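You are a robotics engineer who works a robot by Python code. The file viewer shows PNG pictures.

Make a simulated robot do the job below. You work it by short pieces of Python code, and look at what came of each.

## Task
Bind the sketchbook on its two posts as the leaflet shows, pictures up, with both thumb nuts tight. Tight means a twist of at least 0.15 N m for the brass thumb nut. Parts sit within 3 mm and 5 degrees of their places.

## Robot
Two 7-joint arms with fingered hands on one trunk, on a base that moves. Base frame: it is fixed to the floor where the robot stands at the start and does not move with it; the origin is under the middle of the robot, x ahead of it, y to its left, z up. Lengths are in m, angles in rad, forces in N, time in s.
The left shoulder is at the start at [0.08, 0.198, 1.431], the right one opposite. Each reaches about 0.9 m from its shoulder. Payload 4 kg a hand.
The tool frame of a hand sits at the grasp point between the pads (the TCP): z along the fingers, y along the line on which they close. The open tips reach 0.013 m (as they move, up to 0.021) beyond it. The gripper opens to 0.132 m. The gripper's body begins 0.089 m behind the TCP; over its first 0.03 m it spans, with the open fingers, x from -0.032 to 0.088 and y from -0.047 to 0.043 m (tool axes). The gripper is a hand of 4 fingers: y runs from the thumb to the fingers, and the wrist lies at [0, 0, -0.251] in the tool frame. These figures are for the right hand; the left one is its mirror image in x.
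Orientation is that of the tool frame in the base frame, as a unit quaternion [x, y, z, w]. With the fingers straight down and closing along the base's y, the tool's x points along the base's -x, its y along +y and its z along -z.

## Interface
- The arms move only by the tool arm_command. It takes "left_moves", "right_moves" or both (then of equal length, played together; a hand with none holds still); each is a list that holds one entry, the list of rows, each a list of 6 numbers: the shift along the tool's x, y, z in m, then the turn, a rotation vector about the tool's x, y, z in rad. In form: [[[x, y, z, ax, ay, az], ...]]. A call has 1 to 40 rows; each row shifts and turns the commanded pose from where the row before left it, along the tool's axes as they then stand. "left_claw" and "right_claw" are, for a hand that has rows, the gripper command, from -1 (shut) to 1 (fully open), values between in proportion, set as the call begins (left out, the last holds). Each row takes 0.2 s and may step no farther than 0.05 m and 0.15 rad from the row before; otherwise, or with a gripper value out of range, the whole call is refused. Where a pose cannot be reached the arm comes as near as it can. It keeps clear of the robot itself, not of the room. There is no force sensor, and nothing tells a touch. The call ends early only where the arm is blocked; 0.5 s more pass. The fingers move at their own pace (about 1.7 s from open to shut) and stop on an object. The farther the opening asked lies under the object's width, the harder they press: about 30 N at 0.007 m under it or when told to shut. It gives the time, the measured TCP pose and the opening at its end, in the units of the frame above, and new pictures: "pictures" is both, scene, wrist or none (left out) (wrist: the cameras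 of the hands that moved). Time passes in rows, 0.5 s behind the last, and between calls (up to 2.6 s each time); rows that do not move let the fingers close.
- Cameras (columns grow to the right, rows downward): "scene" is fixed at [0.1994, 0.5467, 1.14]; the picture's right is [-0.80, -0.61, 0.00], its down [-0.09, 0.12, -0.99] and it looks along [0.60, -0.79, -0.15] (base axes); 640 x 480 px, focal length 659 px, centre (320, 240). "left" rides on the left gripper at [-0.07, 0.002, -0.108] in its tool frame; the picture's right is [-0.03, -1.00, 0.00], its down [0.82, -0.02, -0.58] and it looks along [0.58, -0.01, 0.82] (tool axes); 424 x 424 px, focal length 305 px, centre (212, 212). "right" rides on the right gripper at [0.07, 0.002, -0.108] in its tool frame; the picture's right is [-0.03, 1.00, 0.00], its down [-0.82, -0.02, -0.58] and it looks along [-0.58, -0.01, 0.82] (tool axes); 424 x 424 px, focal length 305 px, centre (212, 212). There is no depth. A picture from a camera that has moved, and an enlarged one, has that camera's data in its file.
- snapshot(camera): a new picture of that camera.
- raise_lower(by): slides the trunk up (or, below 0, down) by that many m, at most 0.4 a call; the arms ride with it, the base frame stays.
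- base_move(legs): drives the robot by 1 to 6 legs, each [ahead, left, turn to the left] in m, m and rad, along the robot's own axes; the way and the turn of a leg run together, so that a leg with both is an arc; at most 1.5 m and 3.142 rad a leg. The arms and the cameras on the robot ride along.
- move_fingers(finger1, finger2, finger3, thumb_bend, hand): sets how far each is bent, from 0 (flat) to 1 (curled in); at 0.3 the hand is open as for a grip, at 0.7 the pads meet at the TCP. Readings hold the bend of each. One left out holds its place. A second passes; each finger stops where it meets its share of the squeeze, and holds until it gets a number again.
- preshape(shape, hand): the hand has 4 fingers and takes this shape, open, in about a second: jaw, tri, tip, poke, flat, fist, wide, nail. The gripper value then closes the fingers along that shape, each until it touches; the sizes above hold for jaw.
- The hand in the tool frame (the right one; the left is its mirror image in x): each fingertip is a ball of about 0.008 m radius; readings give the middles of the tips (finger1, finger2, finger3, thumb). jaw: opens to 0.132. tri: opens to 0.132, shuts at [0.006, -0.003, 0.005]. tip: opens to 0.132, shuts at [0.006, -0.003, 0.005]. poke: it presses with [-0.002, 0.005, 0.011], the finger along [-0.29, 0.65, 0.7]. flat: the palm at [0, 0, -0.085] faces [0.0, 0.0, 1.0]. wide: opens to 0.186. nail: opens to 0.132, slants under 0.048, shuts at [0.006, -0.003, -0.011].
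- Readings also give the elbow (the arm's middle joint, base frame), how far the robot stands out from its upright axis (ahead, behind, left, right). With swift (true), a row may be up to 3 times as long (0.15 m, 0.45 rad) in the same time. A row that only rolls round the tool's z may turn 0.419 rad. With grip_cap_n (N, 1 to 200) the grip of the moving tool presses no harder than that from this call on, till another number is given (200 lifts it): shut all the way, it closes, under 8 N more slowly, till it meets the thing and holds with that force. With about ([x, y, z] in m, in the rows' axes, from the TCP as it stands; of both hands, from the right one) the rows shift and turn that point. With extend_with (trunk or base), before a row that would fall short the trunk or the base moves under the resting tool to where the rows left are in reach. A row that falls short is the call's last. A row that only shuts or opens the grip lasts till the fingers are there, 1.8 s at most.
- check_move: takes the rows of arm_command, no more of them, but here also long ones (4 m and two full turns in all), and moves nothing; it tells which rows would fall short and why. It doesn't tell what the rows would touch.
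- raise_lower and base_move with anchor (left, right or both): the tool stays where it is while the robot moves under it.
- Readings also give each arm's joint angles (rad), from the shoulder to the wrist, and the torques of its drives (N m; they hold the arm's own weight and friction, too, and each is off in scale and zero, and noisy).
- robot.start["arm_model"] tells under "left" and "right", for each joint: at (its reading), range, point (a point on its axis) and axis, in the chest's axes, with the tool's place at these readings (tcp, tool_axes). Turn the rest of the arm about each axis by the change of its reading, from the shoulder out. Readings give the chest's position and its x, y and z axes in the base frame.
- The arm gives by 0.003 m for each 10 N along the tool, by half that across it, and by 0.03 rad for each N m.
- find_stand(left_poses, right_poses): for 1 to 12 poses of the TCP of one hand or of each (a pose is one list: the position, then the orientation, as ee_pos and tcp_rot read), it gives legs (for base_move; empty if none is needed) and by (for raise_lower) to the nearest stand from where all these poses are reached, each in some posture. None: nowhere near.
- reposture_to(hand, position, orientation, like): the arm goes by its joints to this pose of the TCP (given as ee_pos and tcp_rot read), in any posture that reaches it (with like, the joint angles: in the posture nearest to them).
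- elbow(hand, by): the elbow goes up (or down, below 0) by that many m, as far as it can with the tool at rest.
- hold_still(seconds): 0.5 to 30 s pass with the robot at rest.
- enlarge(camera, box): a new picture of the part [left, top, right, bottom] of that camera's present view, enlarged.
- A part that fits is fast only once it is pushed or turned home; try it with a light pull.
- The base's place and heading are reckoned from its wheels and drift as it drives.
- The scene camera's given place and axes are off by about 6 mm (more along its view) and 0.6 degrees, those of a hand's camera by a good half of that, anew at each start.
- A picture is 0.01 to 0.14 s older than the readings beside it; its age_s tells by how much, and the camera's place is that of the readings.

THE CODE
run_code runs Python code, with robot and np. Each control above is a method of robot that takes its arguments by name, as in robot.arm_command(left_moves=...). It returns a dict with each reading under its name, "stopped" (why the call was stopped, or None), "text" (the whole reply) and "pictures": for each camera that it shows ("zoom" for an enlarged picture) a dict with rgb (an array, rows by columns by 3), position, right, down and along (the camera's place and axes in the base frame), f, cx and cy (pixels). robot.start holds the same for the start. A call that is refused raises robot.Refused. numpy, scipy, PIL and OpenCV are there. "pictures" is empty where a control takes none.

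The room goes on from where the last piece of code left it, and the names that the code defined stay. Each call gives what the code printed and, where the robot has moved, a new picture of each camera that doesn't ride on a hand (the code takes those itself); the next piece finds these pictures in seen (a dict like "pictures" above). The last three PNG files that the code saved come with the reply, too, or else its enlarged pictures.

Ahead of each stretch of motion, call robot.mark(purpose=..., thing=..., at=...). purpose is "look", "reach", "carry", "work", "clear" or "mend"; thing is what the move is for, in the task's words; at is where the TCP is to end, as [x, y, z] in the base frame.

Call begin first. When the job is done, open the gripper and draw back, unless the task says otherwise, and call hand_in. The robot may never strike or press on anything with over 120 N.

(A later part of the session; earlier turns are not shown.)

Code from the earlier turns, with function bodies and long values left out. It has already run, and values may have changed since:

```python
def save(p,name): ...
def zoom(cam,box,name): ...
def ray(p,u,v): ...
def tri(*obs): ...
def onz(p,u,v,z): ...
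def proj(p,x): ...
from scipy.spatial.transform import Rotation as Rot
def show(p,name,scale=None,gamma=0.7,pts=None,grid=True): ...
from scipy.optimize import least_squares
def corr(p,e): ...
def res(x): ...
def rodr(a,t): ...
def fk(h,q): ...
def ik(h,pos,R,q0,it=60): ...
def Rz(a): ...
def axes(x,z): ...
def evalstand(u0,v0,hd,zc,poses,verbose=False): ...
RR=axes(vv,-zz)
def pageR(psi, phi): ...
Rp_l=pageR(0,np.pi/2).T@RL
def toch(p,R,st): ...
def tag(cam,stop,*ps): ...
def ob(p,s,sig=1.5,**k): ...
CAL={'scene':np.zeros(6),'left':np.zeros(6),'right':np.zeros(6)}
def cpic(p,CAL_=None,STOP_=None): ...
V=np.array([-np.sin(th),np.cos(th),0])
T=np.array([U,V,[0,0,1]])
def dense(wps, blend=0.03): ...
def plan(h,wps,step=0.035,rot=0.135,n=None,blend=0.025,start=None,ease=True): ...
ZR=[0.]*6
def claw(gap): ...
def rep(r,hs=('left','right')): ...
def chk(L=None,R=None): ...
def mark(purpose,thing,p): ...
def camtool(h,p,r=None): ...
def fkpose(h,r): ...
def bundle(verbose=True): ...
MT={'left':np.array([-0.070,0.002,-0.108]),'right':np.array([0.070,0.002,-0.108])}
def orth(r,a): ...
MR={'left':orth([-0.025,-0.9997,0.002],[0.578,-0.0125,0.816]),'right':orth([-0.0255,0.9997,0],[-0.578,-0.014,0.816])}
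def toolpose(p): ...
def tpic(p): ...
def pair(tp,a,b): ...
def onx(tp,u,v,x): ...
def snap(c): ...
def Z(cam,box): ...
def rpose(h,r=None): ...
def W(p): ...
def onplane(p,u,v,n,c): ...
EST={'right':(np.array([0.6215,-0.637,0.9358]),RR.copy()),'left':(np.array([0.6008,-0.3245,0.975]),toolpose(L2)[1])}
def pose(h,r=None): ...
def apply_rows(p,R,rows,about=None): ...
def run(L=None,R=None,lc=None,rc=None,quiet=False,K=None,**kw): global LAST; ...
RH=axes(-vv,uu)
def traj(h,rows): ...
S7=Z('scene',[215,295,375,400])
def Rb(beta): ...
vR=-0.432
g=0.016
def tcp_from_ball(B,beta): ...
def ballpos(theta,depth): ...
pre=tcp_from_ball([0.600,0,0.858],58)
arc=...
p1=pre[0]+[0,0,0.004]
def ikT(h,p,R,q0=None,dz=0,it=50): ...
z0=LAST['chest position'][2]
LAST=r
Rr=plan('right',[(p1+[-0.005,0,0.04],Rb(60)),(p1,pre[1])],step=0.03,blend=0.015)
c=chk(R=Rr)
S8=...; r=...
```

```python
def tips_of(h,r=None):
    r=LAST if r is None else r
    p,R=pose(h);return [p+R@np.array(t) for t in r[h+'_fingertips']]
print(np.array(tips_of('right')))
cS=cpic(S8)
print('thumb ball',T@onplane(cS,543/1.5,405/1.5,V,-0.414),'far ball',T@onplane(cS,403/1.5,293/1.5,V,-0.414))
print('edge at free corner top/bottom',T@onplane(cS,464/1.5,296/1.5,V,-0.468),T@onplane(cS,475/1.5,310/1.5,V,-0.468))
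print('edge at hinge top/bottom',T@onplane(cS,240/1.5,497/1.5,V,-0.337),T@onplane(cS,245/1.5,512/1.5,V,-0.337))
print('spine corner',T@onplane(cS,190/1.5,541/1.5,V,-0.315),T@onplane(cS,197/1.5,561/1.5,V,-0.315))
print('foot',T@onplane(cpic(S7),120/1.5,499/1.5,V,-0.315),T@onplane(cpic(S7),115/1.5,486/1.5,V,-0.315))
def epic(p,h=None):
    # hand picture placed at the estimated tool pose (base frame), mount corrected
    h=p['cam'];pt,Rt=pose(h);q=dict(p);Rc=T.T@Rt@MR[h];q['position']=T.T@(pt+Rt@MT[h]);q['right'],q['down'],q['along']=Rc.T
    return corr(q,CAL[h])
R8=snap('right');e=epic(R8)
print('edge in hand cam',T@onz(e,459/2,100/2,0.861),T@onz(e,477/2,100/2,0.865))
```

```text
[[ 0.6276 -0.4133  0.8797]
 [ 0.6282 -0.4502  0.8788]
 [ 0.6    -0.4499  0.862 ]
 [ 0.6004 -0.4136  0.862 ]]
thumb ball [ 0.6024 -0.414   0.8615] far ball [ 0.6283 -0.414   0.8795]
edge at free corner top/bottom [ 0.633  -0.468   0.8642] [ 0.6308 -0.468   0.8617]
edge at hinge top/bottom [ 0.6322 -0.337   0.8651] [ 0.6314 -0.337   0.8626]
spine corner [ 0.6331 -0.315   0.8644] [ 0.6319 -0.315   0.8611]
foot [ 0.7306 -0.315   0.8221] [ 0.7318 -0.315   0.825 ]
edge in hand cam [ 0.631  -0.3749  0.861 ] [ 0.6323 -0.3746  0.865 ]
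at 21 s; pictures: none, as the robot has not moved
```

```python
Pv=np.array([0.7306,0,0.8213])
def ballpos(theta,depth):
    t=np.radians(theta);return Pv+(0.1073-depth)*np.array([-np.cos(t),0,np.sin(t)])+0.008*np.array([-np.sin(t),0,-np.cos(t)])
def beta(th_): return min(90,58+max(0,th_-26)*0.6)
w=[tcp_from_ball([0.616,0,0.8532],58),tcp_from_ball([0.6325,0,0.8528],58)]+[tcp_from_ball(ballpos(t_,0.0062),beta(t_)) for t_ in (26,32,38,44,50)]
rows=plan('right',w,step=0.007,blend=0.003);print(len(rows))
mark('mend','yellow page',w[-1][0])
r=run(R=rows)
show(Z('right',[100,60,340,300]),'a.png');S9=Z('scene',[225,270,385,390]);show(S9,'b.png')
```

```text
13
t 24.3 stopped None chest z 1.3712
  right est [ 0.6732 -0.4325  0.9034] read-cmd mm [-0.  -1.9  0.7] mrad [ 1. -4. -1.] fk-cmd [-0.5  0.6  1.2] gap 0.016 q [-0.35 -0.4   0.74  1.58  2.45  1.98  2.63]
at 24 s; pictures: scene, a.png, b.png
```

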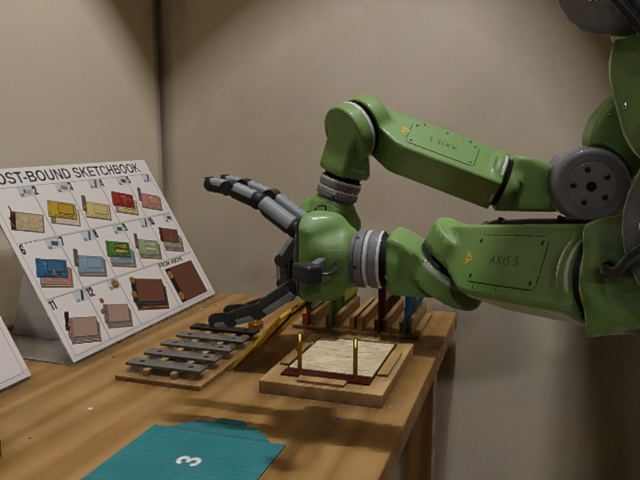

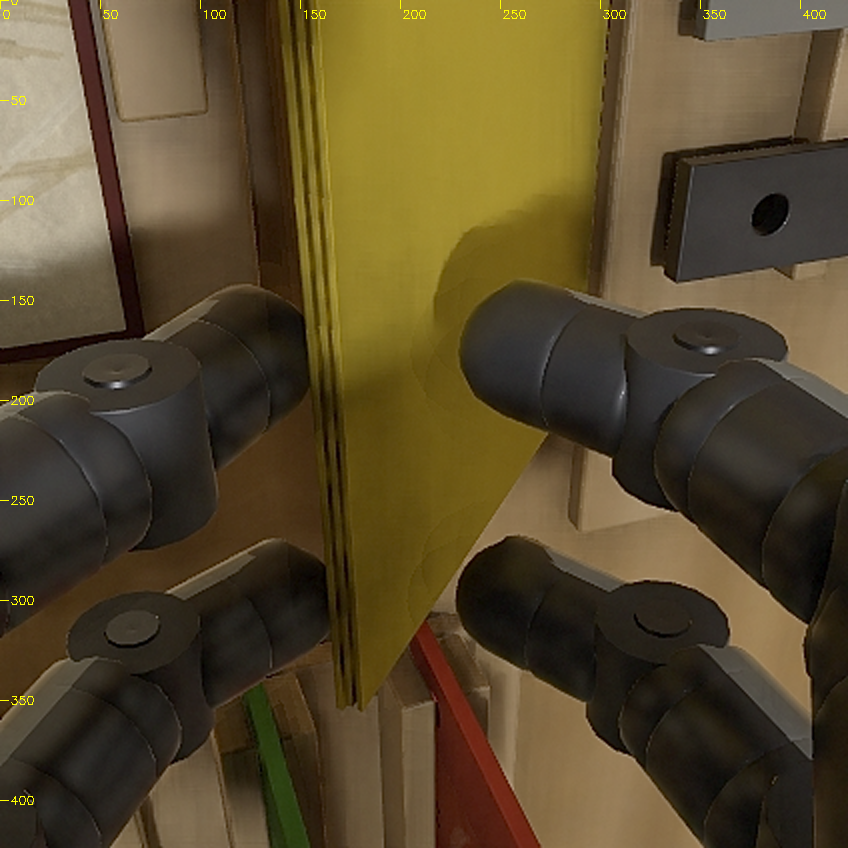

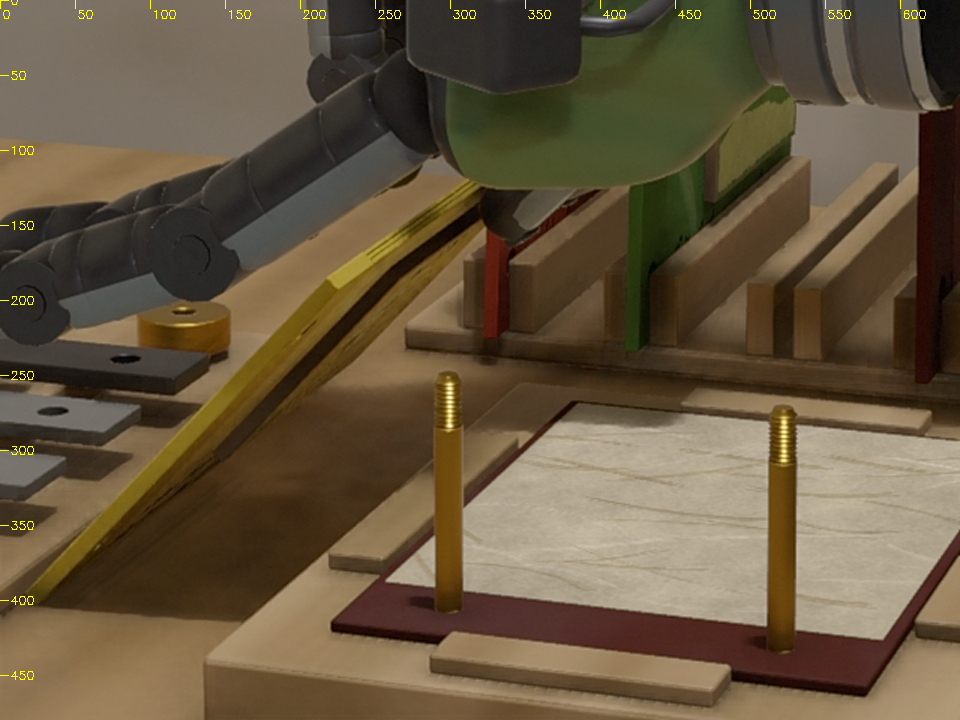

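```python
cS=cpic(S9)
print('foot spine front',T@onz(cS,41/1.5,604/1.5,0.8213))
print('top spine front',T@onplane(cS,336/1.5,289/1.5,V,-0.315))
R9=Z('right',[100,60,340,300]);e=epic(R9)
print('foot back edge',T@onz(e,604/2,30/2,0.824),T@onz(e,588/2,270/2,0.824))
print('tray edge',T@onz(e,630/2,30/2,0.8273),T@onz(e,580/2,520/2,0.8273))
print('top front',T@onplane(e,336/2,709/2,V,-0.468),T@onz(e,278/2,0,0.9025))
print(tips_of('right'))
```

```text
foot spine front [ 0.7356 -0.3156  0.8213]
top spine front [ 0.6641 -0.315   0.9005]
foot back edge [ 0.7393 -0.3961  0.824 ] [ 0.74   -0.4403  0.824 ]
tray edge [ 0.7426 -0.3958  0.8273] [ 0.7415 -0.4992  0.8273]
top front [ 0.6656 -0.468   0.899 ] [ 0.6647 -0.3748  0.9025]
[array([ 0.69  , -0.4138,  0.9044]), array([ 0.6905, -0.4507,  0.9033]), array([ 0.659 , -0.4505,  0.8941]), array([ 0.6593, -0.4142,  0.894 ])]
at 24 s; pictures: 096_zoom.png
```

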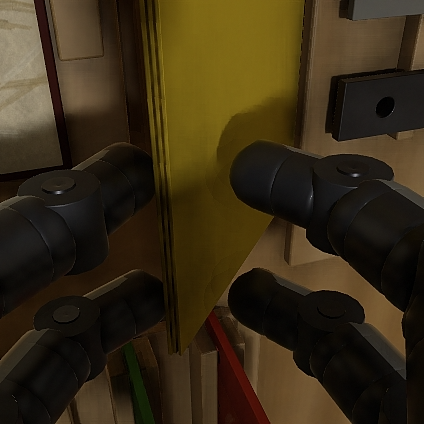

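```python
Pv=np.array([0.7368,0,0.8213])
w=[tcp_from_ball(ballpos(t_,d_),min(90,72.4+(t_-48)*0.55)) for t_,d_ in ((51,0.003),(56,0.0045),(62,0.0055),(68,0.006),(74,0.006),(80,0.006),(86,0.006),(91.3,0.006))]
rows=plan('right',w,step=0.008,blend=0.003);print(len(rows),w[-1][0])
mark('mend','yellow page',w[-1][0])
r=run(R=rows)
R10=Z('right',[100,60,340,300]);show(R10,'a.png');S10=Z('scene',[205,270,365,390]);show(S10,'b.png')
```

```text
11 [ 0.7471 -0.432   0.9278]
t 27.0 stopped None chest z 1.3722
  right est [ 0.7473 -0.4321  0.9278] read-cmd mm [ 1.  -0.3  0.3] mrad [-2.  6. -0.] fk-cmd [-1.4  0.2  0.7] gap 0.016 q [-0.3   0.12  0.77  0.97  2.25  2.37  2.35]
at 27 s; pictures: scene, a.png, b.png
```

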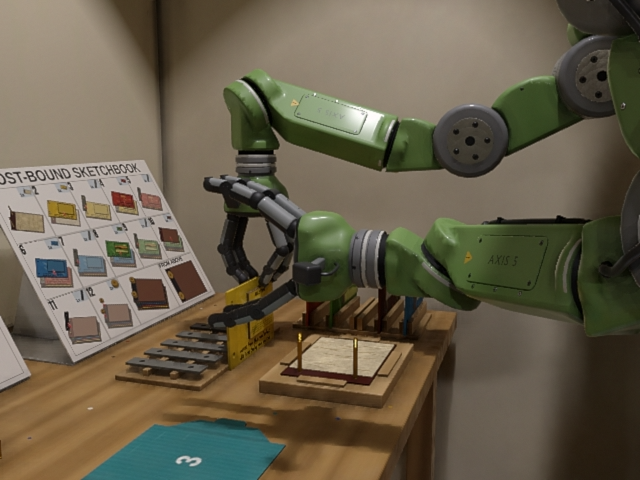

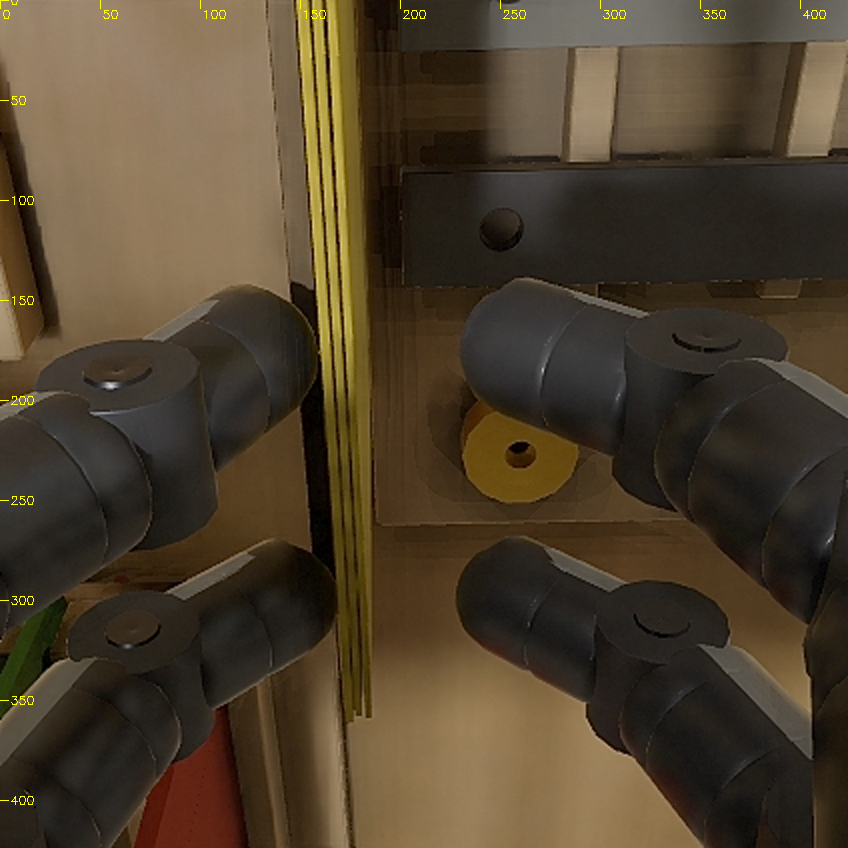

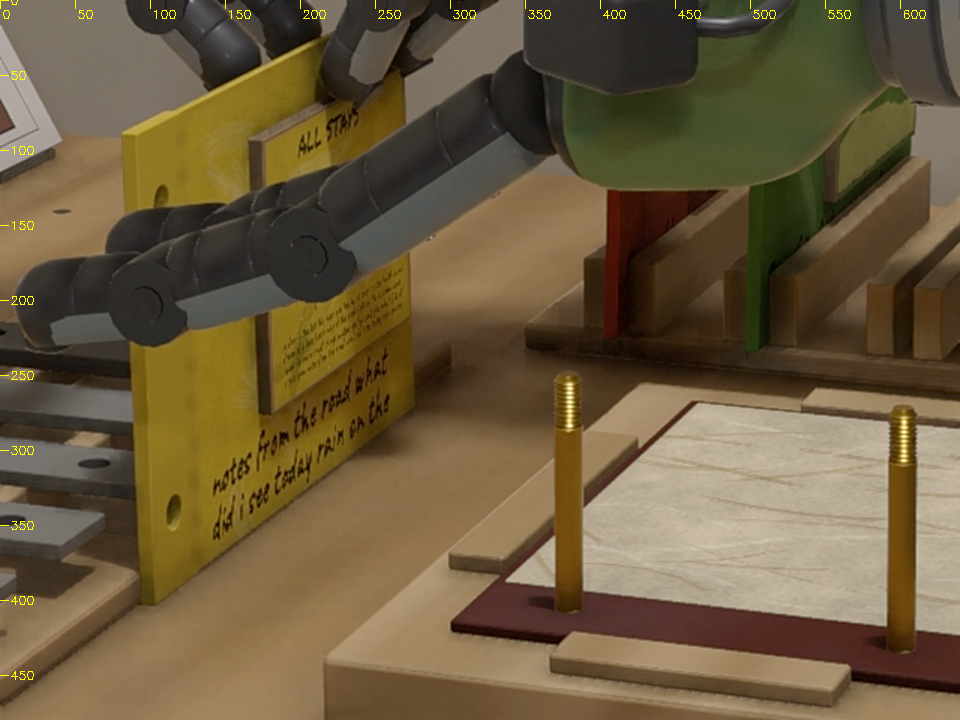

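```python
cS=cpic(S10)
print('foot',T@onplane(cS,154/1.5,604/1.5,V,-0.315),T@onplane(cS,141/1.5,602/1.5,V,-0.315))
print('top',T@onplane(cS,134/1.5,136/1.5,V,-0.315),T@onplane(cS,121/1.5,134/1.5,V,-0.315))
print('pic top',T@onplane(cS,263/1.5,143/1.5,V,-0.371),'pic bot',T@onplane(cS,271/1.5,413/1.5,V,-0.371))
e=epic(R10)
print(T@onplane(e,346/2,722/2,V,-0.468),T@onplane(e,372/2,717/2,V,-0.468))
```

```text
foot [ 0.737  -0.315   0.8213] [ 0.7402 -0.315   0.8214]
top [ 0.7396 -0.315   0.9282] [ 0.7428 -0.315   0.9285]
pic top [ 0.7342 -0.371   0.9142] pic bot [ 0.7332 -0.371   0.8492]
[ 0.7403 -0.468   0.9282] [ 0.744  -0.468   0.9273]
at 27 s; pictures: none, as the robot has not moved
```

```python
rows=plan('right',[([0.7545,vR,0.9275],RR)],step=0.004,ease=False)+[ZR,ZR]
st_=apply_rows(*pose('right'),rows)
rows+=plan('right',[([0.747,vR,0.917],RR),([0.741,vR,0.908],RR)],step=0.007,start=st_,blend=0.002)
mark('mend','yellow page',[0.741,vR,0.908])
r=run(R=rows)
show(Z('right',[100,60,340,330]),'a.png');S11=Z('scene',[205,270,305,345]);show(S11,'b.png')
```

```text
t 29.3 stopped None chest z 1.3722
  right est [ 0.7411 -0.4319  0.9079] read-cmd mm [ 0.4  0.3 -0.5] mrad [-1.  4. -0.] fk-cmd [-1.  -0.2  0.6] gap 0.016 q [-0.3   0.1   0.72  1.    2.29  2.31  2.4 ]
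at 29 s; pictures: scene, a.png, b.png
```

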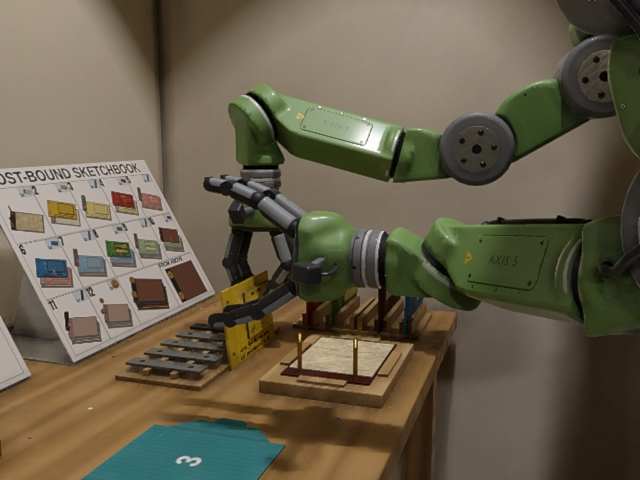

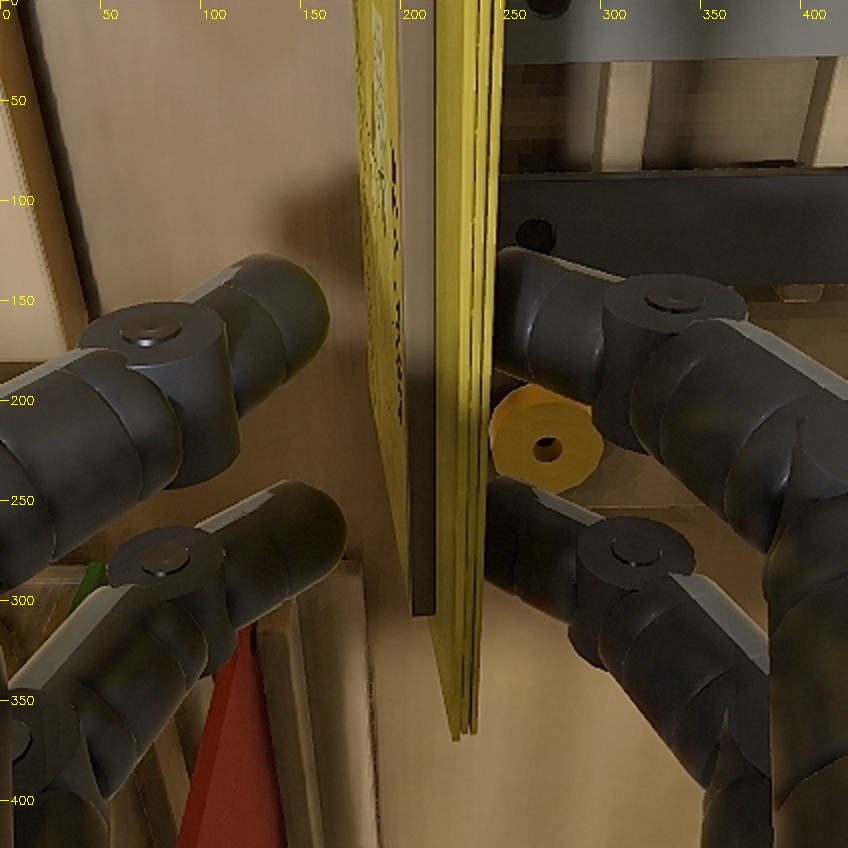

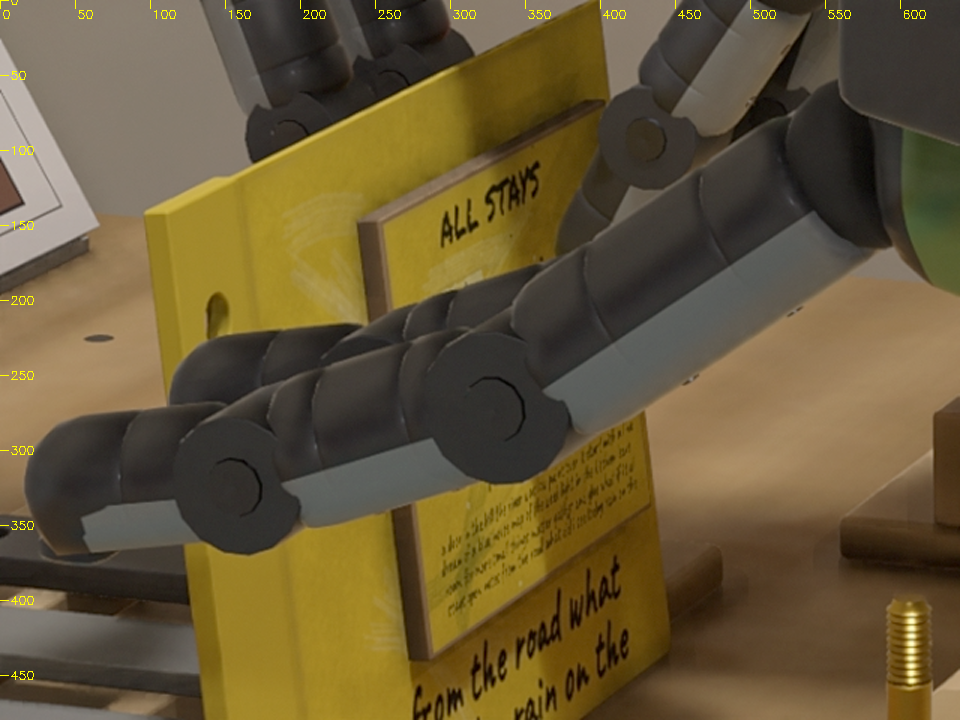

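```python
r=run(R=[ZR],rc=-1,grip_cap_n=12)
print(r['right_fingertips'])
Ra=Z('right',[100,60,340,330]);show(Ra,'a.png')
mark('carry','yellow page',[0.735,vR,0.925])
r=run(R=plan('right',[([0.739,vR,0.912],RR),([0.735,vR,0.925],RR)],step=0.008,blend=0.002))
print(r['right_fingertips'])
Rb_=Z('right',[100,60,340,330]);show(Rb_,'b.png');S12=Z('scene',[205,260,365,380]);show(S12,'c.png')
```

```text
t 30.5 stopped None chest z 1.3721
  right est [ 0.7412 -0.4319  0.9077] read-cmd mm [ 0.4  0.1 -0.7] mrad [-1.  3. -0.] fk-cmd [-1.8 -0.4 -0.6] gap 0.004 q [-0.3   0.1   0.72  1.    2.29  2.31  2.4 ]
[[0.0176, 0.0099, 0.0054], [-0.0186, 0.009, 0.0037], [-0.0184, -0.0085, 0.0048], [0.0178, -0.0094, 0.0053]]
t 31.8 stopped None chest z 1.3722
  right est [ 0.735  -0.432   0.9246] read-cmd mm [ 0.1  0.  -1.4] mrad [-0. -3. -2.] fk-cmd [-1.7  0.9 -0.5] gap 0.004 q [-0.31  0.06  0.78  1.03  2.24  2.38  2.35]
[[0.0176, 0.0099, 0.0054], [-0.0186, 0.009, 0.0037], [-0.0184, -0.0085, 0.0048], [0.0178, -0.0094, 0.0053]]
at 32 s; pictures: scene, a.png, b.png, c.png
```

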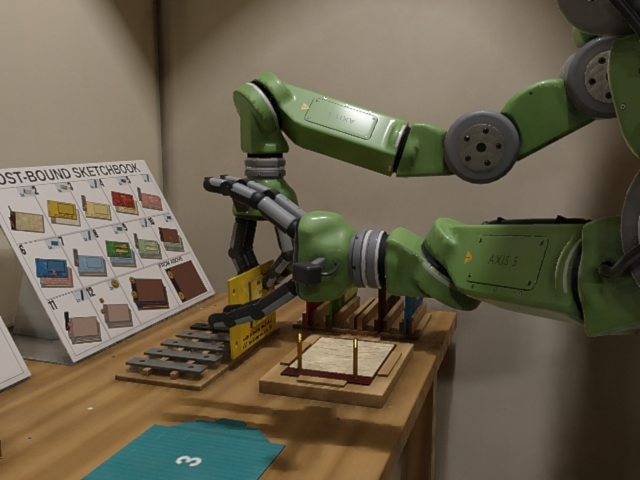

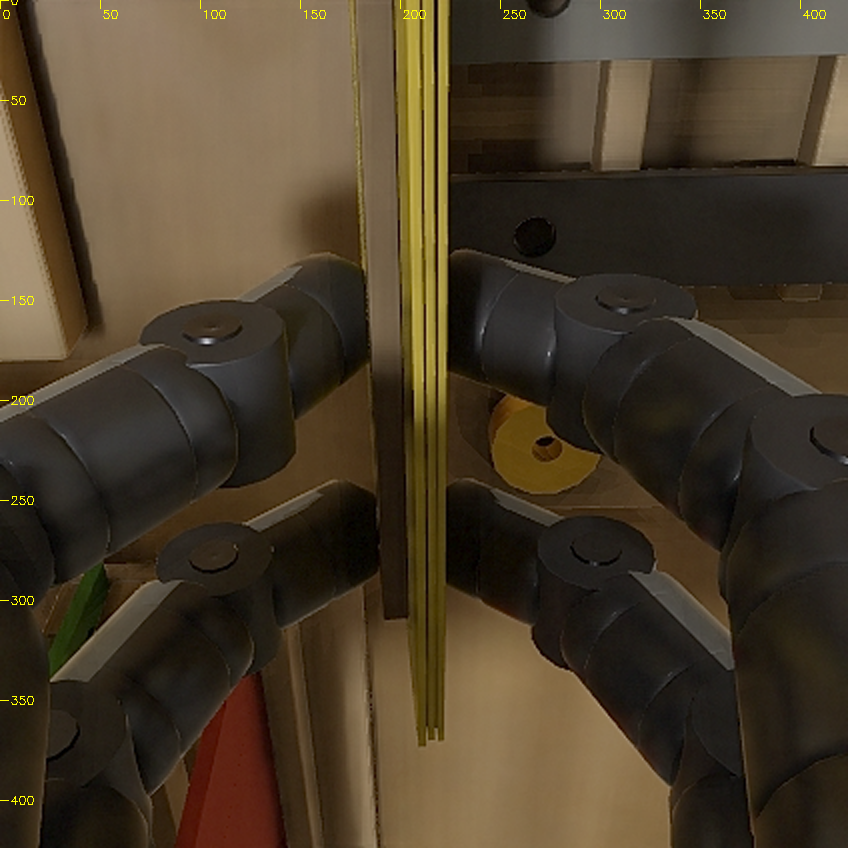

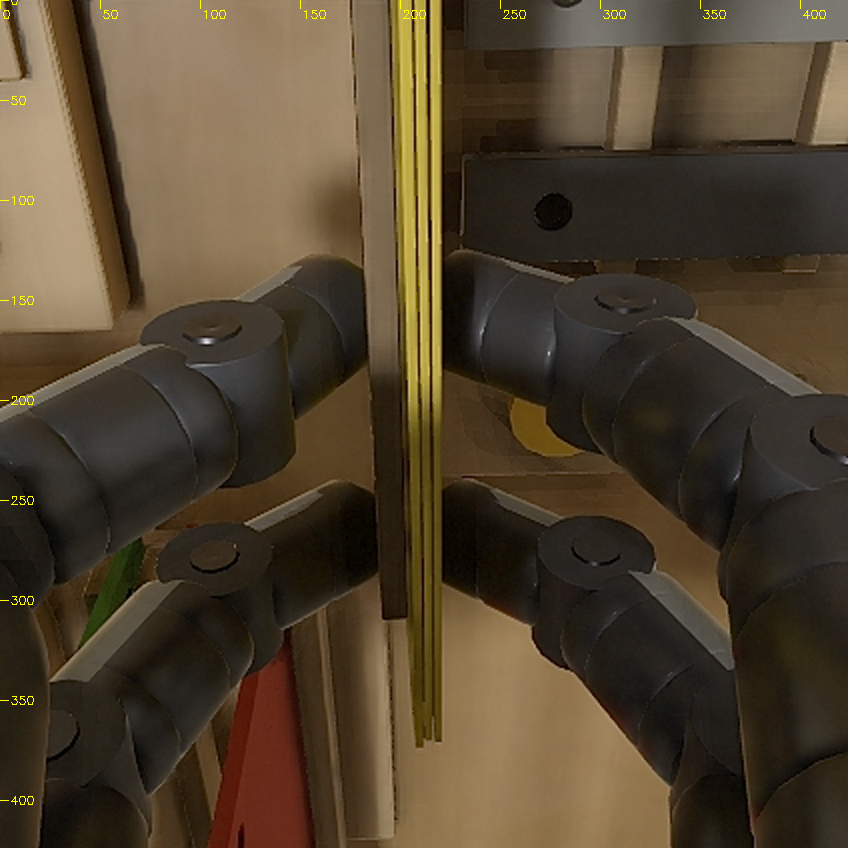

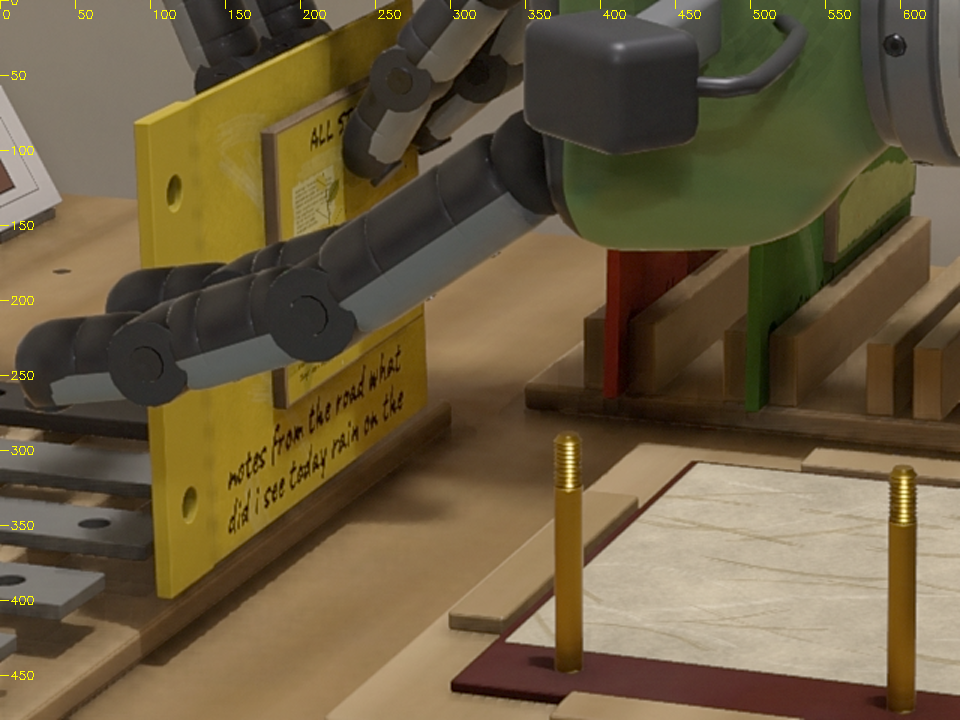

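```python
Rr=plan('right',[([0.735,vR,1.003],RR)],step=0.02)
Lr=plan('left',[([0.675,-0.355,0.972],RH)],step=0.025)
print(len(Rr),len(Lr));c=chk(Lr,Rr)
mark('carry','yellow page',[0.735,vR,1.003])
r=run(Lr,Rr)
La=snap('left');show(La,'a.png');S13=Z('scene',[205,190,365,330]);show(S13,'b.png');show(Z('right',[100,60,340,330]),'c.png')
```

```text
5 8
every row is in reach
left fingertips at the last pose, as now bent (base frame): [[0.753, -0.1, 0.898], [0.764, -0.134, 0.898], [0.764, -0.133, 1.046], [0.752, -0.099, 1.046]]
right fingertips at the last pose, as now bent (base frame): [[0.838, -0.153, 0.998], [0.849, -0.187, 0.999], [0.831, -0.193, 0.998], [0.82, -0.159, 0.998]]
t 34.0 stopped None chest z 1.3714
  left est [ 0.675  -0.3547  0.9724] read-cmd mm [-0.   1.4  1.8] mrad [-3. -0. -0.] fk-cmd [-1.1  1.8  1.7] gap 0.132 q [-1.11 -0.24  0.09  1.63  1.08  1.57  1.21]
  right est [ 0.7351 -0.4318  1.0027] read-cmd mm [ 0.5  0.8 -1.3] mrad [-0. -3. -2.] fk-cmd [-1.7  2.6 -1.1] gap 0.004 q [-0.31  0.01  1.09  0.89  2.04  2.65  2.14]
at 34 s; pictures: scene, a.png, b.png, c.png
```

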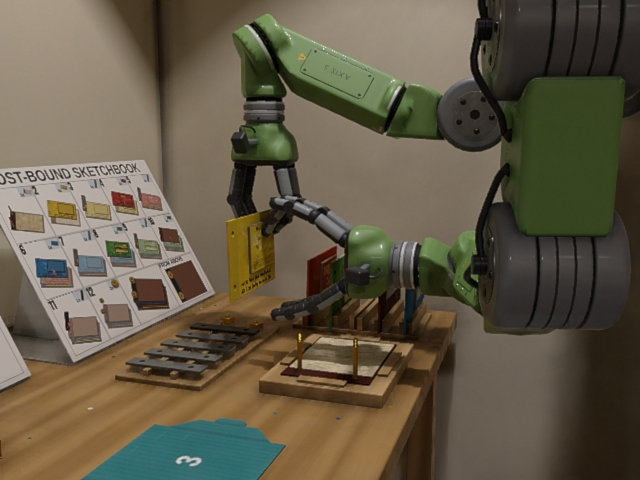

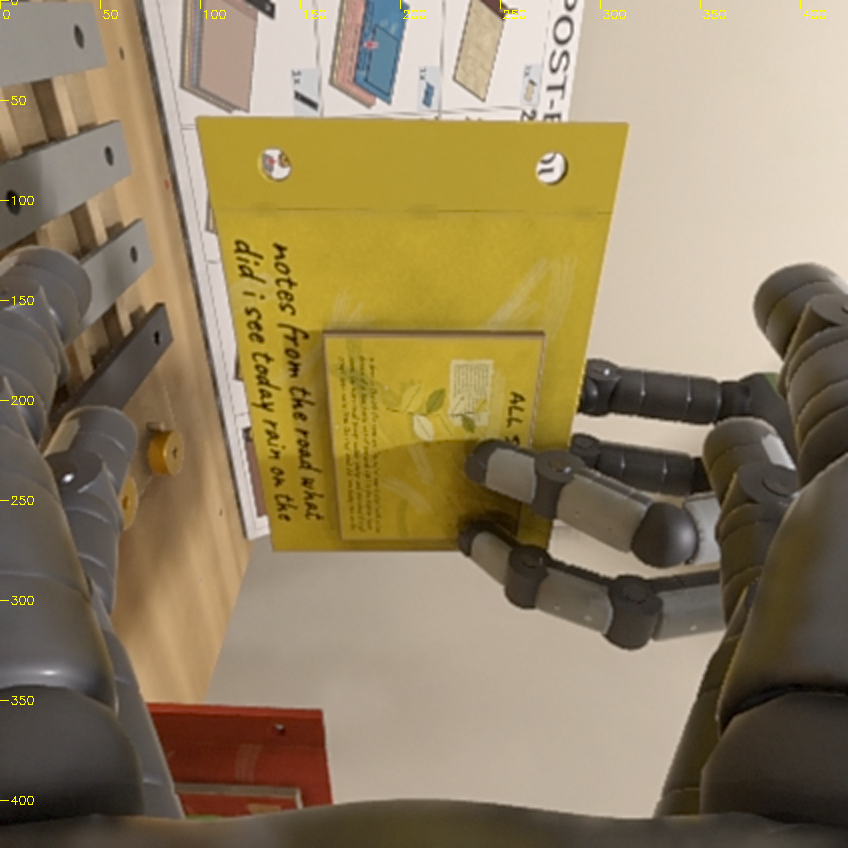

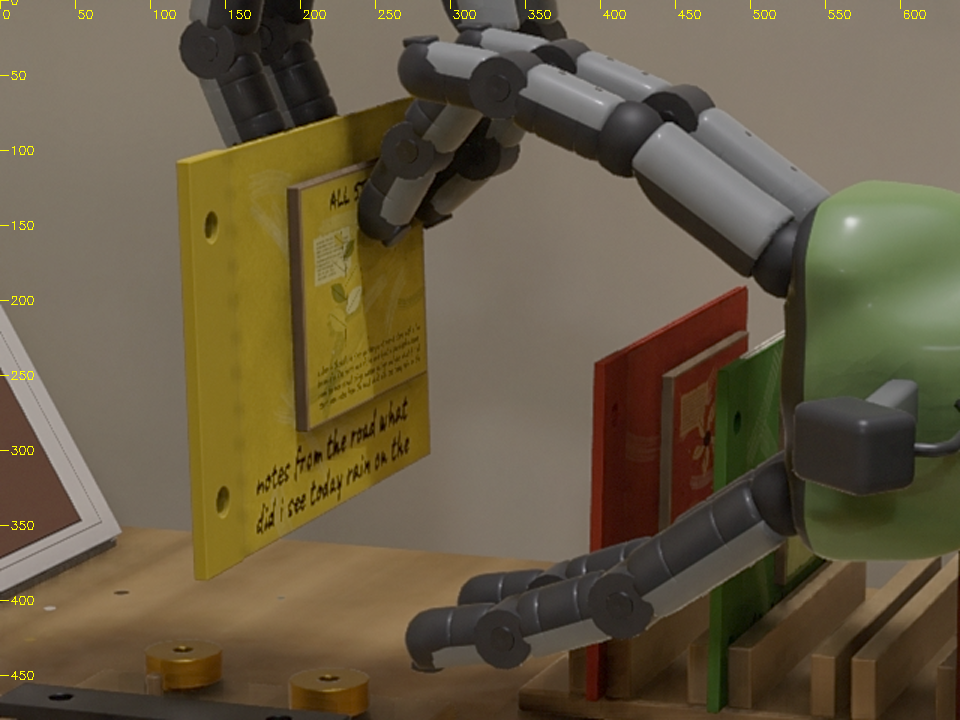

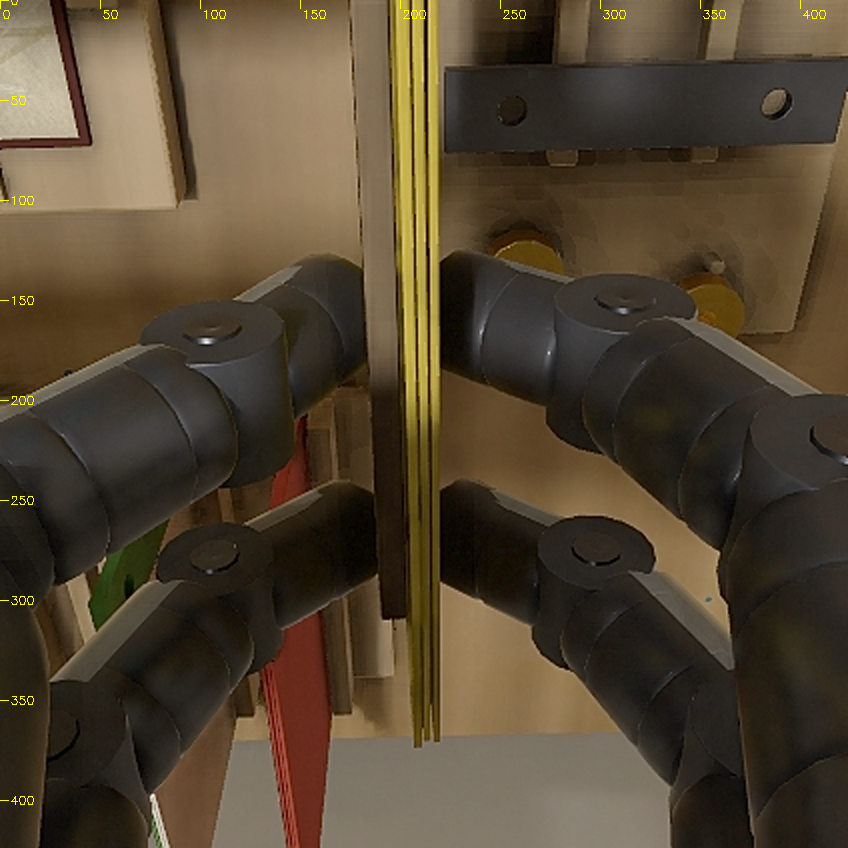

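```python
HS=0.0359
def pagepts(Lp=0.1527,Hp=0.107,hx=0.011):
    return {'ST':[0,Hp/2,0],'SB':[0,-Hp/2,0],'FT':[Lp,Hp/2,0],'FB':[Lp,-Hp/2,0],'hT':[hx,HS,0],'hB':[hx,-HS,0]}
def fitpose(obsl,model,p0,R0,prior=None,frame=None):
    # obsl: (corrected picture, scale, {name:(x,y)}); returns pose in table frame (or in the pictures' own frame if frame='own')
    M=np.eye(3) if frame=='own' else T.T
    def f(x):
        R=Rot.from_rotvec(x[3:]).as_matrix()@R0;r=[]
        for p,s,d in obsl:
            for n,uv in d.items(): r+=list(proj(p,M@(p0+x[:3]+R@np.array(model[n])))-np.array(uv)/s)
        if prior is not None: r+=list(x/np.array(prior))
        return np.array(r)
    s=least_squares(f,np.zeros(6),x_scale=0.001)
    print('  fit res',s.fun.round(1))
    return p0+s.x[:3],Rot.from_rotvec(s.x[3:]).as_matrix()@R0
oL=(epic(La),2,dict(SB=(196,115),ST=(629,123),FB=(272,551),hB=(275,164),hT=(552,167)))
oS=(cpic(S13),1.5,dict(ST=(189,164),SB=(205,581),FB=(430,453),hT=(211,227),hB=(223,502)))
for o in([oL],[oS],[oL,oS]):
    pp,Rpp=fitpose(o,pagepts(),np.array([.735,-.315,.97]),pageR(0,0));print(pp,Rot.from_matrix(Rpp@pageR(0,0).T).as_rotvec())
for n in oS[2]: print(n,T@tri((oL[0],*np.array(oL[2][n])/2),(oS[0],*np.array(oS[2][n])/1.5))[0])
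```

```text
fit res [ 0.  -0.1 -0.4 -0.2  0.1 -0.  -0.2 -0.   0.4  0.4]
[ 0.7343 -0.3142  0.9697] [0.0007 0.0484 0.0065]
  fit res [ 0.1 -0.1  0.6 -0.5  0.1 -0.   0.  -0.  -0.8  0.7]
[ 0.733  -0.3115  0.9693] [-0.0104  0.0177  0.0009]
  fit res [-0.4  0.1 -0.7 -0.7  0.8 -0.2 -1.  -0.1 -0.3  0.2  0.3 -0.2  0.5 -1.5  0.2  0.6  0.1 -0.2 -0.8  0. ]
[ 0.7343 -0.3141  0.969 ] [-0.007   0.0184 -0.001 ]
ST [ 0.7355 -0.314   1.0226]
SB [ 0.7336 -0.3145  0.9153]
FB [ 0.7335 -0.4678  0.9163]
hT [ 0.735  -0.3247  1.005 ]
hB [ 0.7333 -0.3253  0.9335]
at 34 s; pictures: none, as the robot has not moved
```

```python
GL=np.array([0.042,0,0.0012])   # left TCP in the page frame (origin on the front face)
Rpp=Rot.from_rotvec([-0.005,0.02,0]).as_matrix()@pageR(0,0);pp=np.array([0.7343,-0.3141,0.9692])
tl=pp+Rpp@GL;Rl=Rpp@Rp_l;print(tl)
Lr=plan('left',[(tl-[0.02,0,0],Rl),(tl,Rl)],step=0.018,blend=0.004);c=chk(Lr)
mark('reach','yellow page',tl)
r=run(Lr,lc=claw(0.122))
show(snap('left'),'a.png');S14=Z('scene',[200,190,320,330]);show(S14,'b.png')
```

```text
[ 0.7331 -0.3561  0.9694]
every row is in reach
left fingertips at the last pose, as now bent (base frame): [[0.807, -0.084, 0.895], [0.818, -0.118, 0.895], [0.821, -0.115, 1.043], [0.809, -0.081, 1.043]]
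t 35.4 stopped None chest z 1.3714
  left est [ 0.7331 -0.3562  0.9695] read-cmd mm [-0.2 -0.4  0.3] mrad [-3. -1. -2.] fk-cmd [-0.8  1.   0.3] gap 0.1222 q [-0.92 -0.18  0.09  1.57  1.18  1.33  1.29]
at 35 s; pictures: scene, a.png, b.png
```

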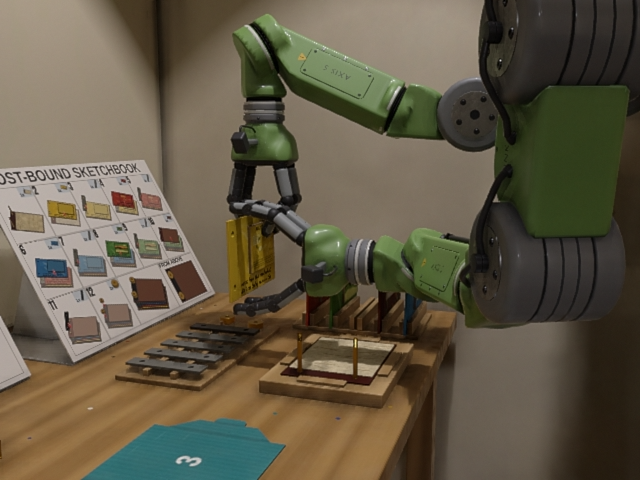

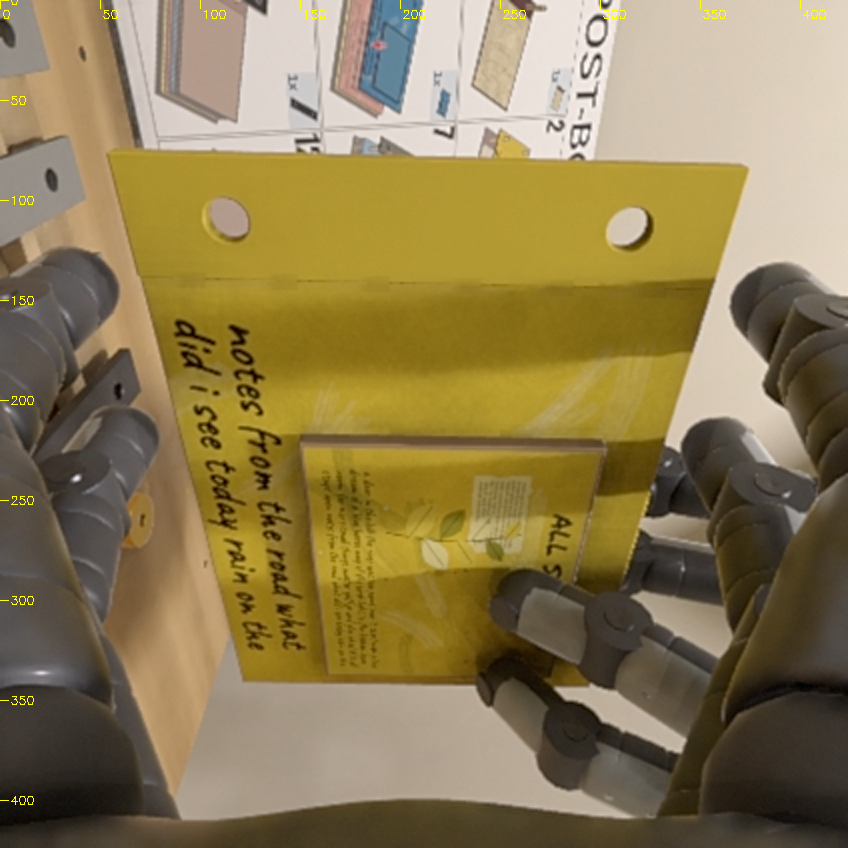

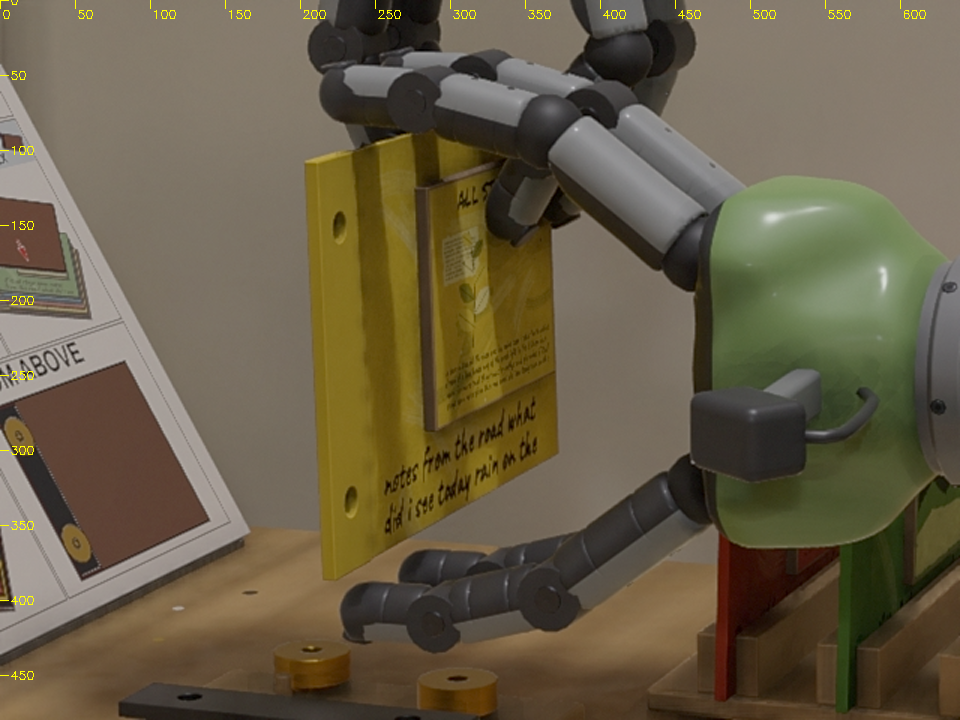

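```python
Lb=snap('left')
o=(tpic(Lb),2,dict(SB=(109,152),ST=(748,166),FB=(243,681),hB=(227,219),hT=(629,228)))
Rn=Rp_l.T  # page axes in the left tool frame
pt,Rt=fitpose([o],pagepts(),-Rn@GL,Rn,frame='own');print(pt,Rot.from_matrix(Rt@Rn.T).as_rotvec())
cS=cpic(S14)
print('top ball',T@onplane(cS,345/1.5,96/1.5,V,-0.338),'low ball',T@onplane(cS,366/1.5,608/1.5,V,-0.338))
print('page ST',T@onplane(cS,316/1.5,164/1.5,V,-0.314),T@onplane(cS,305/1.5,162/1.5,V,-0.314),'SB',T@onplane(cS,334/1.5,581/1.5,V,-0.314))
print(np.array(tips_of('left')))
```

```text
fit res [ 0.1 -0.7 -0.4 -0.1  0.3  0.  -0.2  0.5  0.4  0.3]
[-0.0431 -0.0006  0.0016] [-0.0099 -0.0006  0.002 ]
top ball [ 0.7392 -0.338   1.0369] low ball [ 0.7358 -0.338   0.9017]
page ST [ 0.736  -0.314   1.0223] [ 0.739  -0.314   1.0227] SB [ 0.7332 -0.314   0.9151]
[[ 0.7381 -0.3386  0.9003]
 [ 0.7377 -0.3751  0.9006]
 [ 0.7404 -0.3738  1.0392]
 [ 0.7397 -0.3377  1.0384]]
at 35 s; pictures: none, as the robot has not moved
```

```python
r=run([ZR],lc=-1,grip_cap_n=12)
print(r['left_fingertips'])
Lc=snap('left');show(Lc,'a.png');S15=Z('scene',[200,190,320,330]);show(S15,'b.png')
```

```text
t 36.6 stopped None chest z 1.3714
  left est [ 0.7331 -0.3562  0.9696] read-cmd mm [-0.  -0.   0.2] mrad [-0. -1.  0.] fk-cmd [-0.9  0.7  0.4] gap 0.1073 q [-0.92 -0.18  0.09  1.57  1.18  1.33  1.29]
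[[-0.018, 0.0596, 0.0061], [0.0182, 0.0588, 0.0057], [0.0185, -0.0604, 0.0061], [-0.0178, -0.0602, 0.0065]]
at 37 s; pictures: scene, a.png, b.png
```

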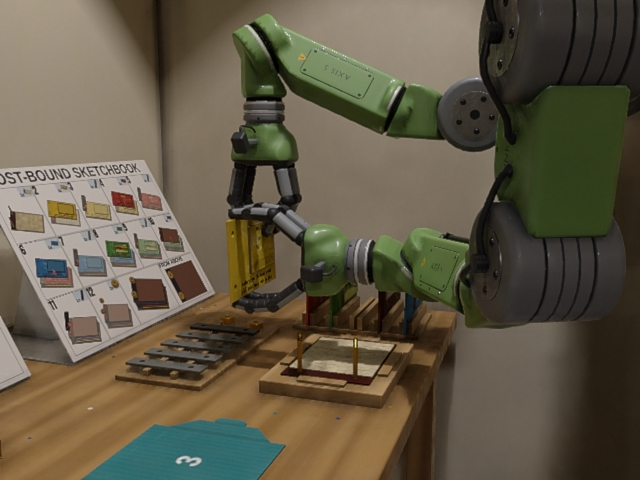

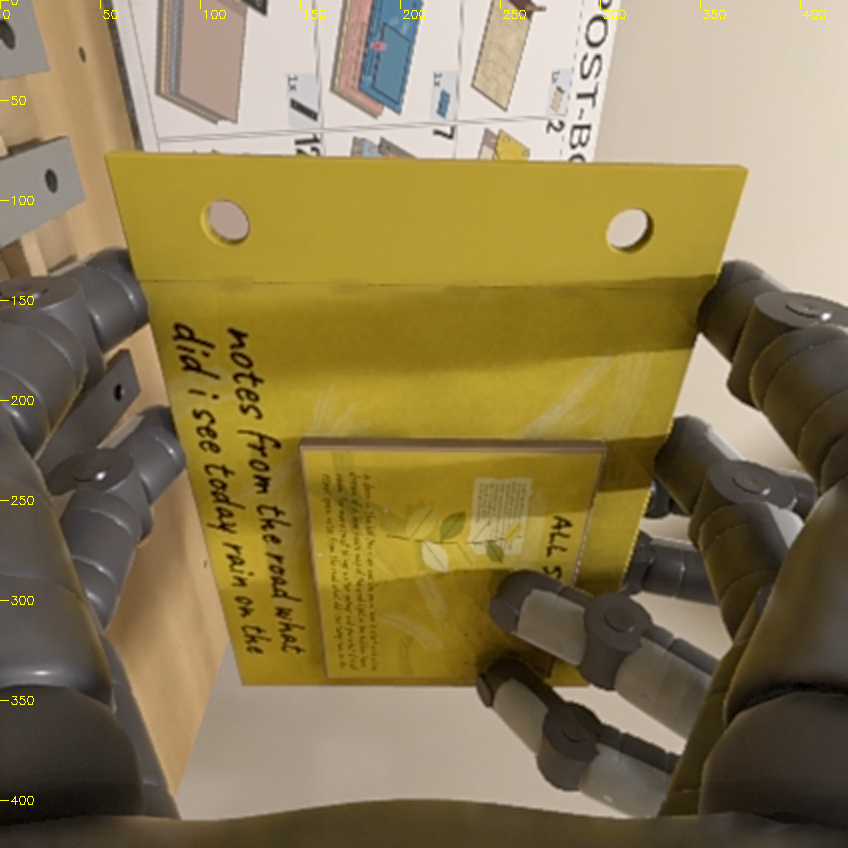

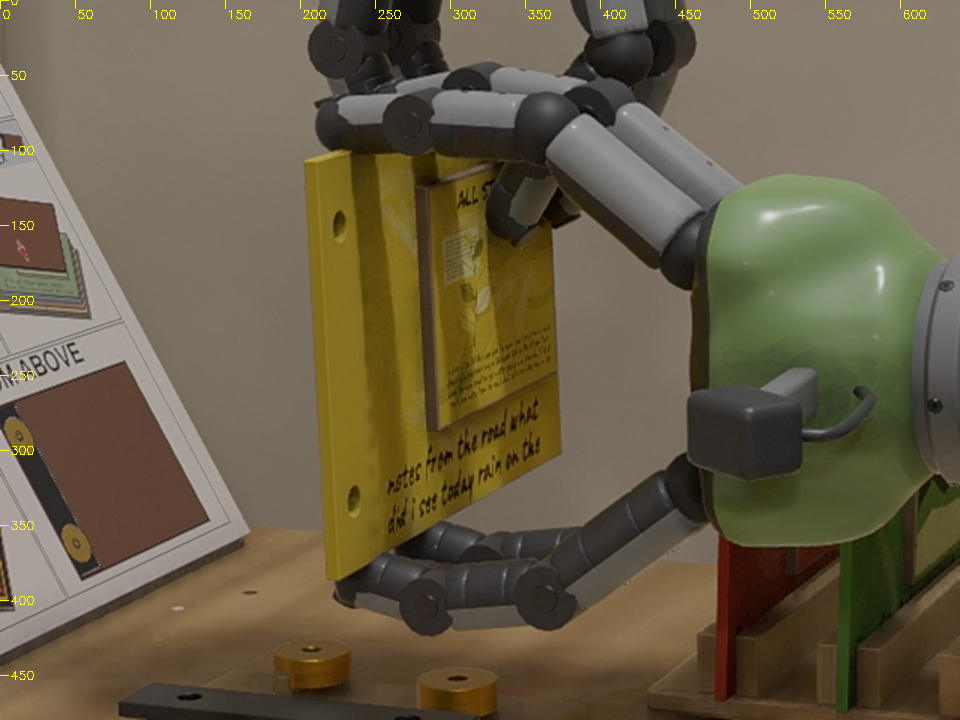

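```python
pr=[0.699,-0.637,0.975]
Rr=[ZR,ZR]+plan('right',[([0.735,-0.47,1.025],RR),([0.73,-0.53,1.03],RR),([0.70,-0.62,1.0],RR),(pr,RR)],step=0.03)
c=chk(R=Rr)
if 'every row is in reach' in c['text']:
    mark('clear','yellow page',pr)
    r=run(R=Rr,rc=claw(0.024))
    Ld=snap('left');show(Ld,'a.png');show(snap('right'),'b.png')
```

```text
every row is in reach
right fingertips at the last pose, as now bent (base frame): [[0.87, -0.359, 0.971], [0.881, -0.393, 0.972], [0.864, -0.399, 0.971], [0.852, -0.365, 0.971]]
t 40.7 stopped None chest z 1.3694
  right est [ 0.699  -0.6371  0.9755] read-cmd mm [-0.2 -0.3  2. ] mrad [-0. -3. -2.] fk-cmd [-0.2  1.2  2.2] gap 0.0248 q [ 0.15 -0.09  1.19  0.82  2.18  2.47  1.83]
at 41 s; pictures: scene, a.png, b.png
```

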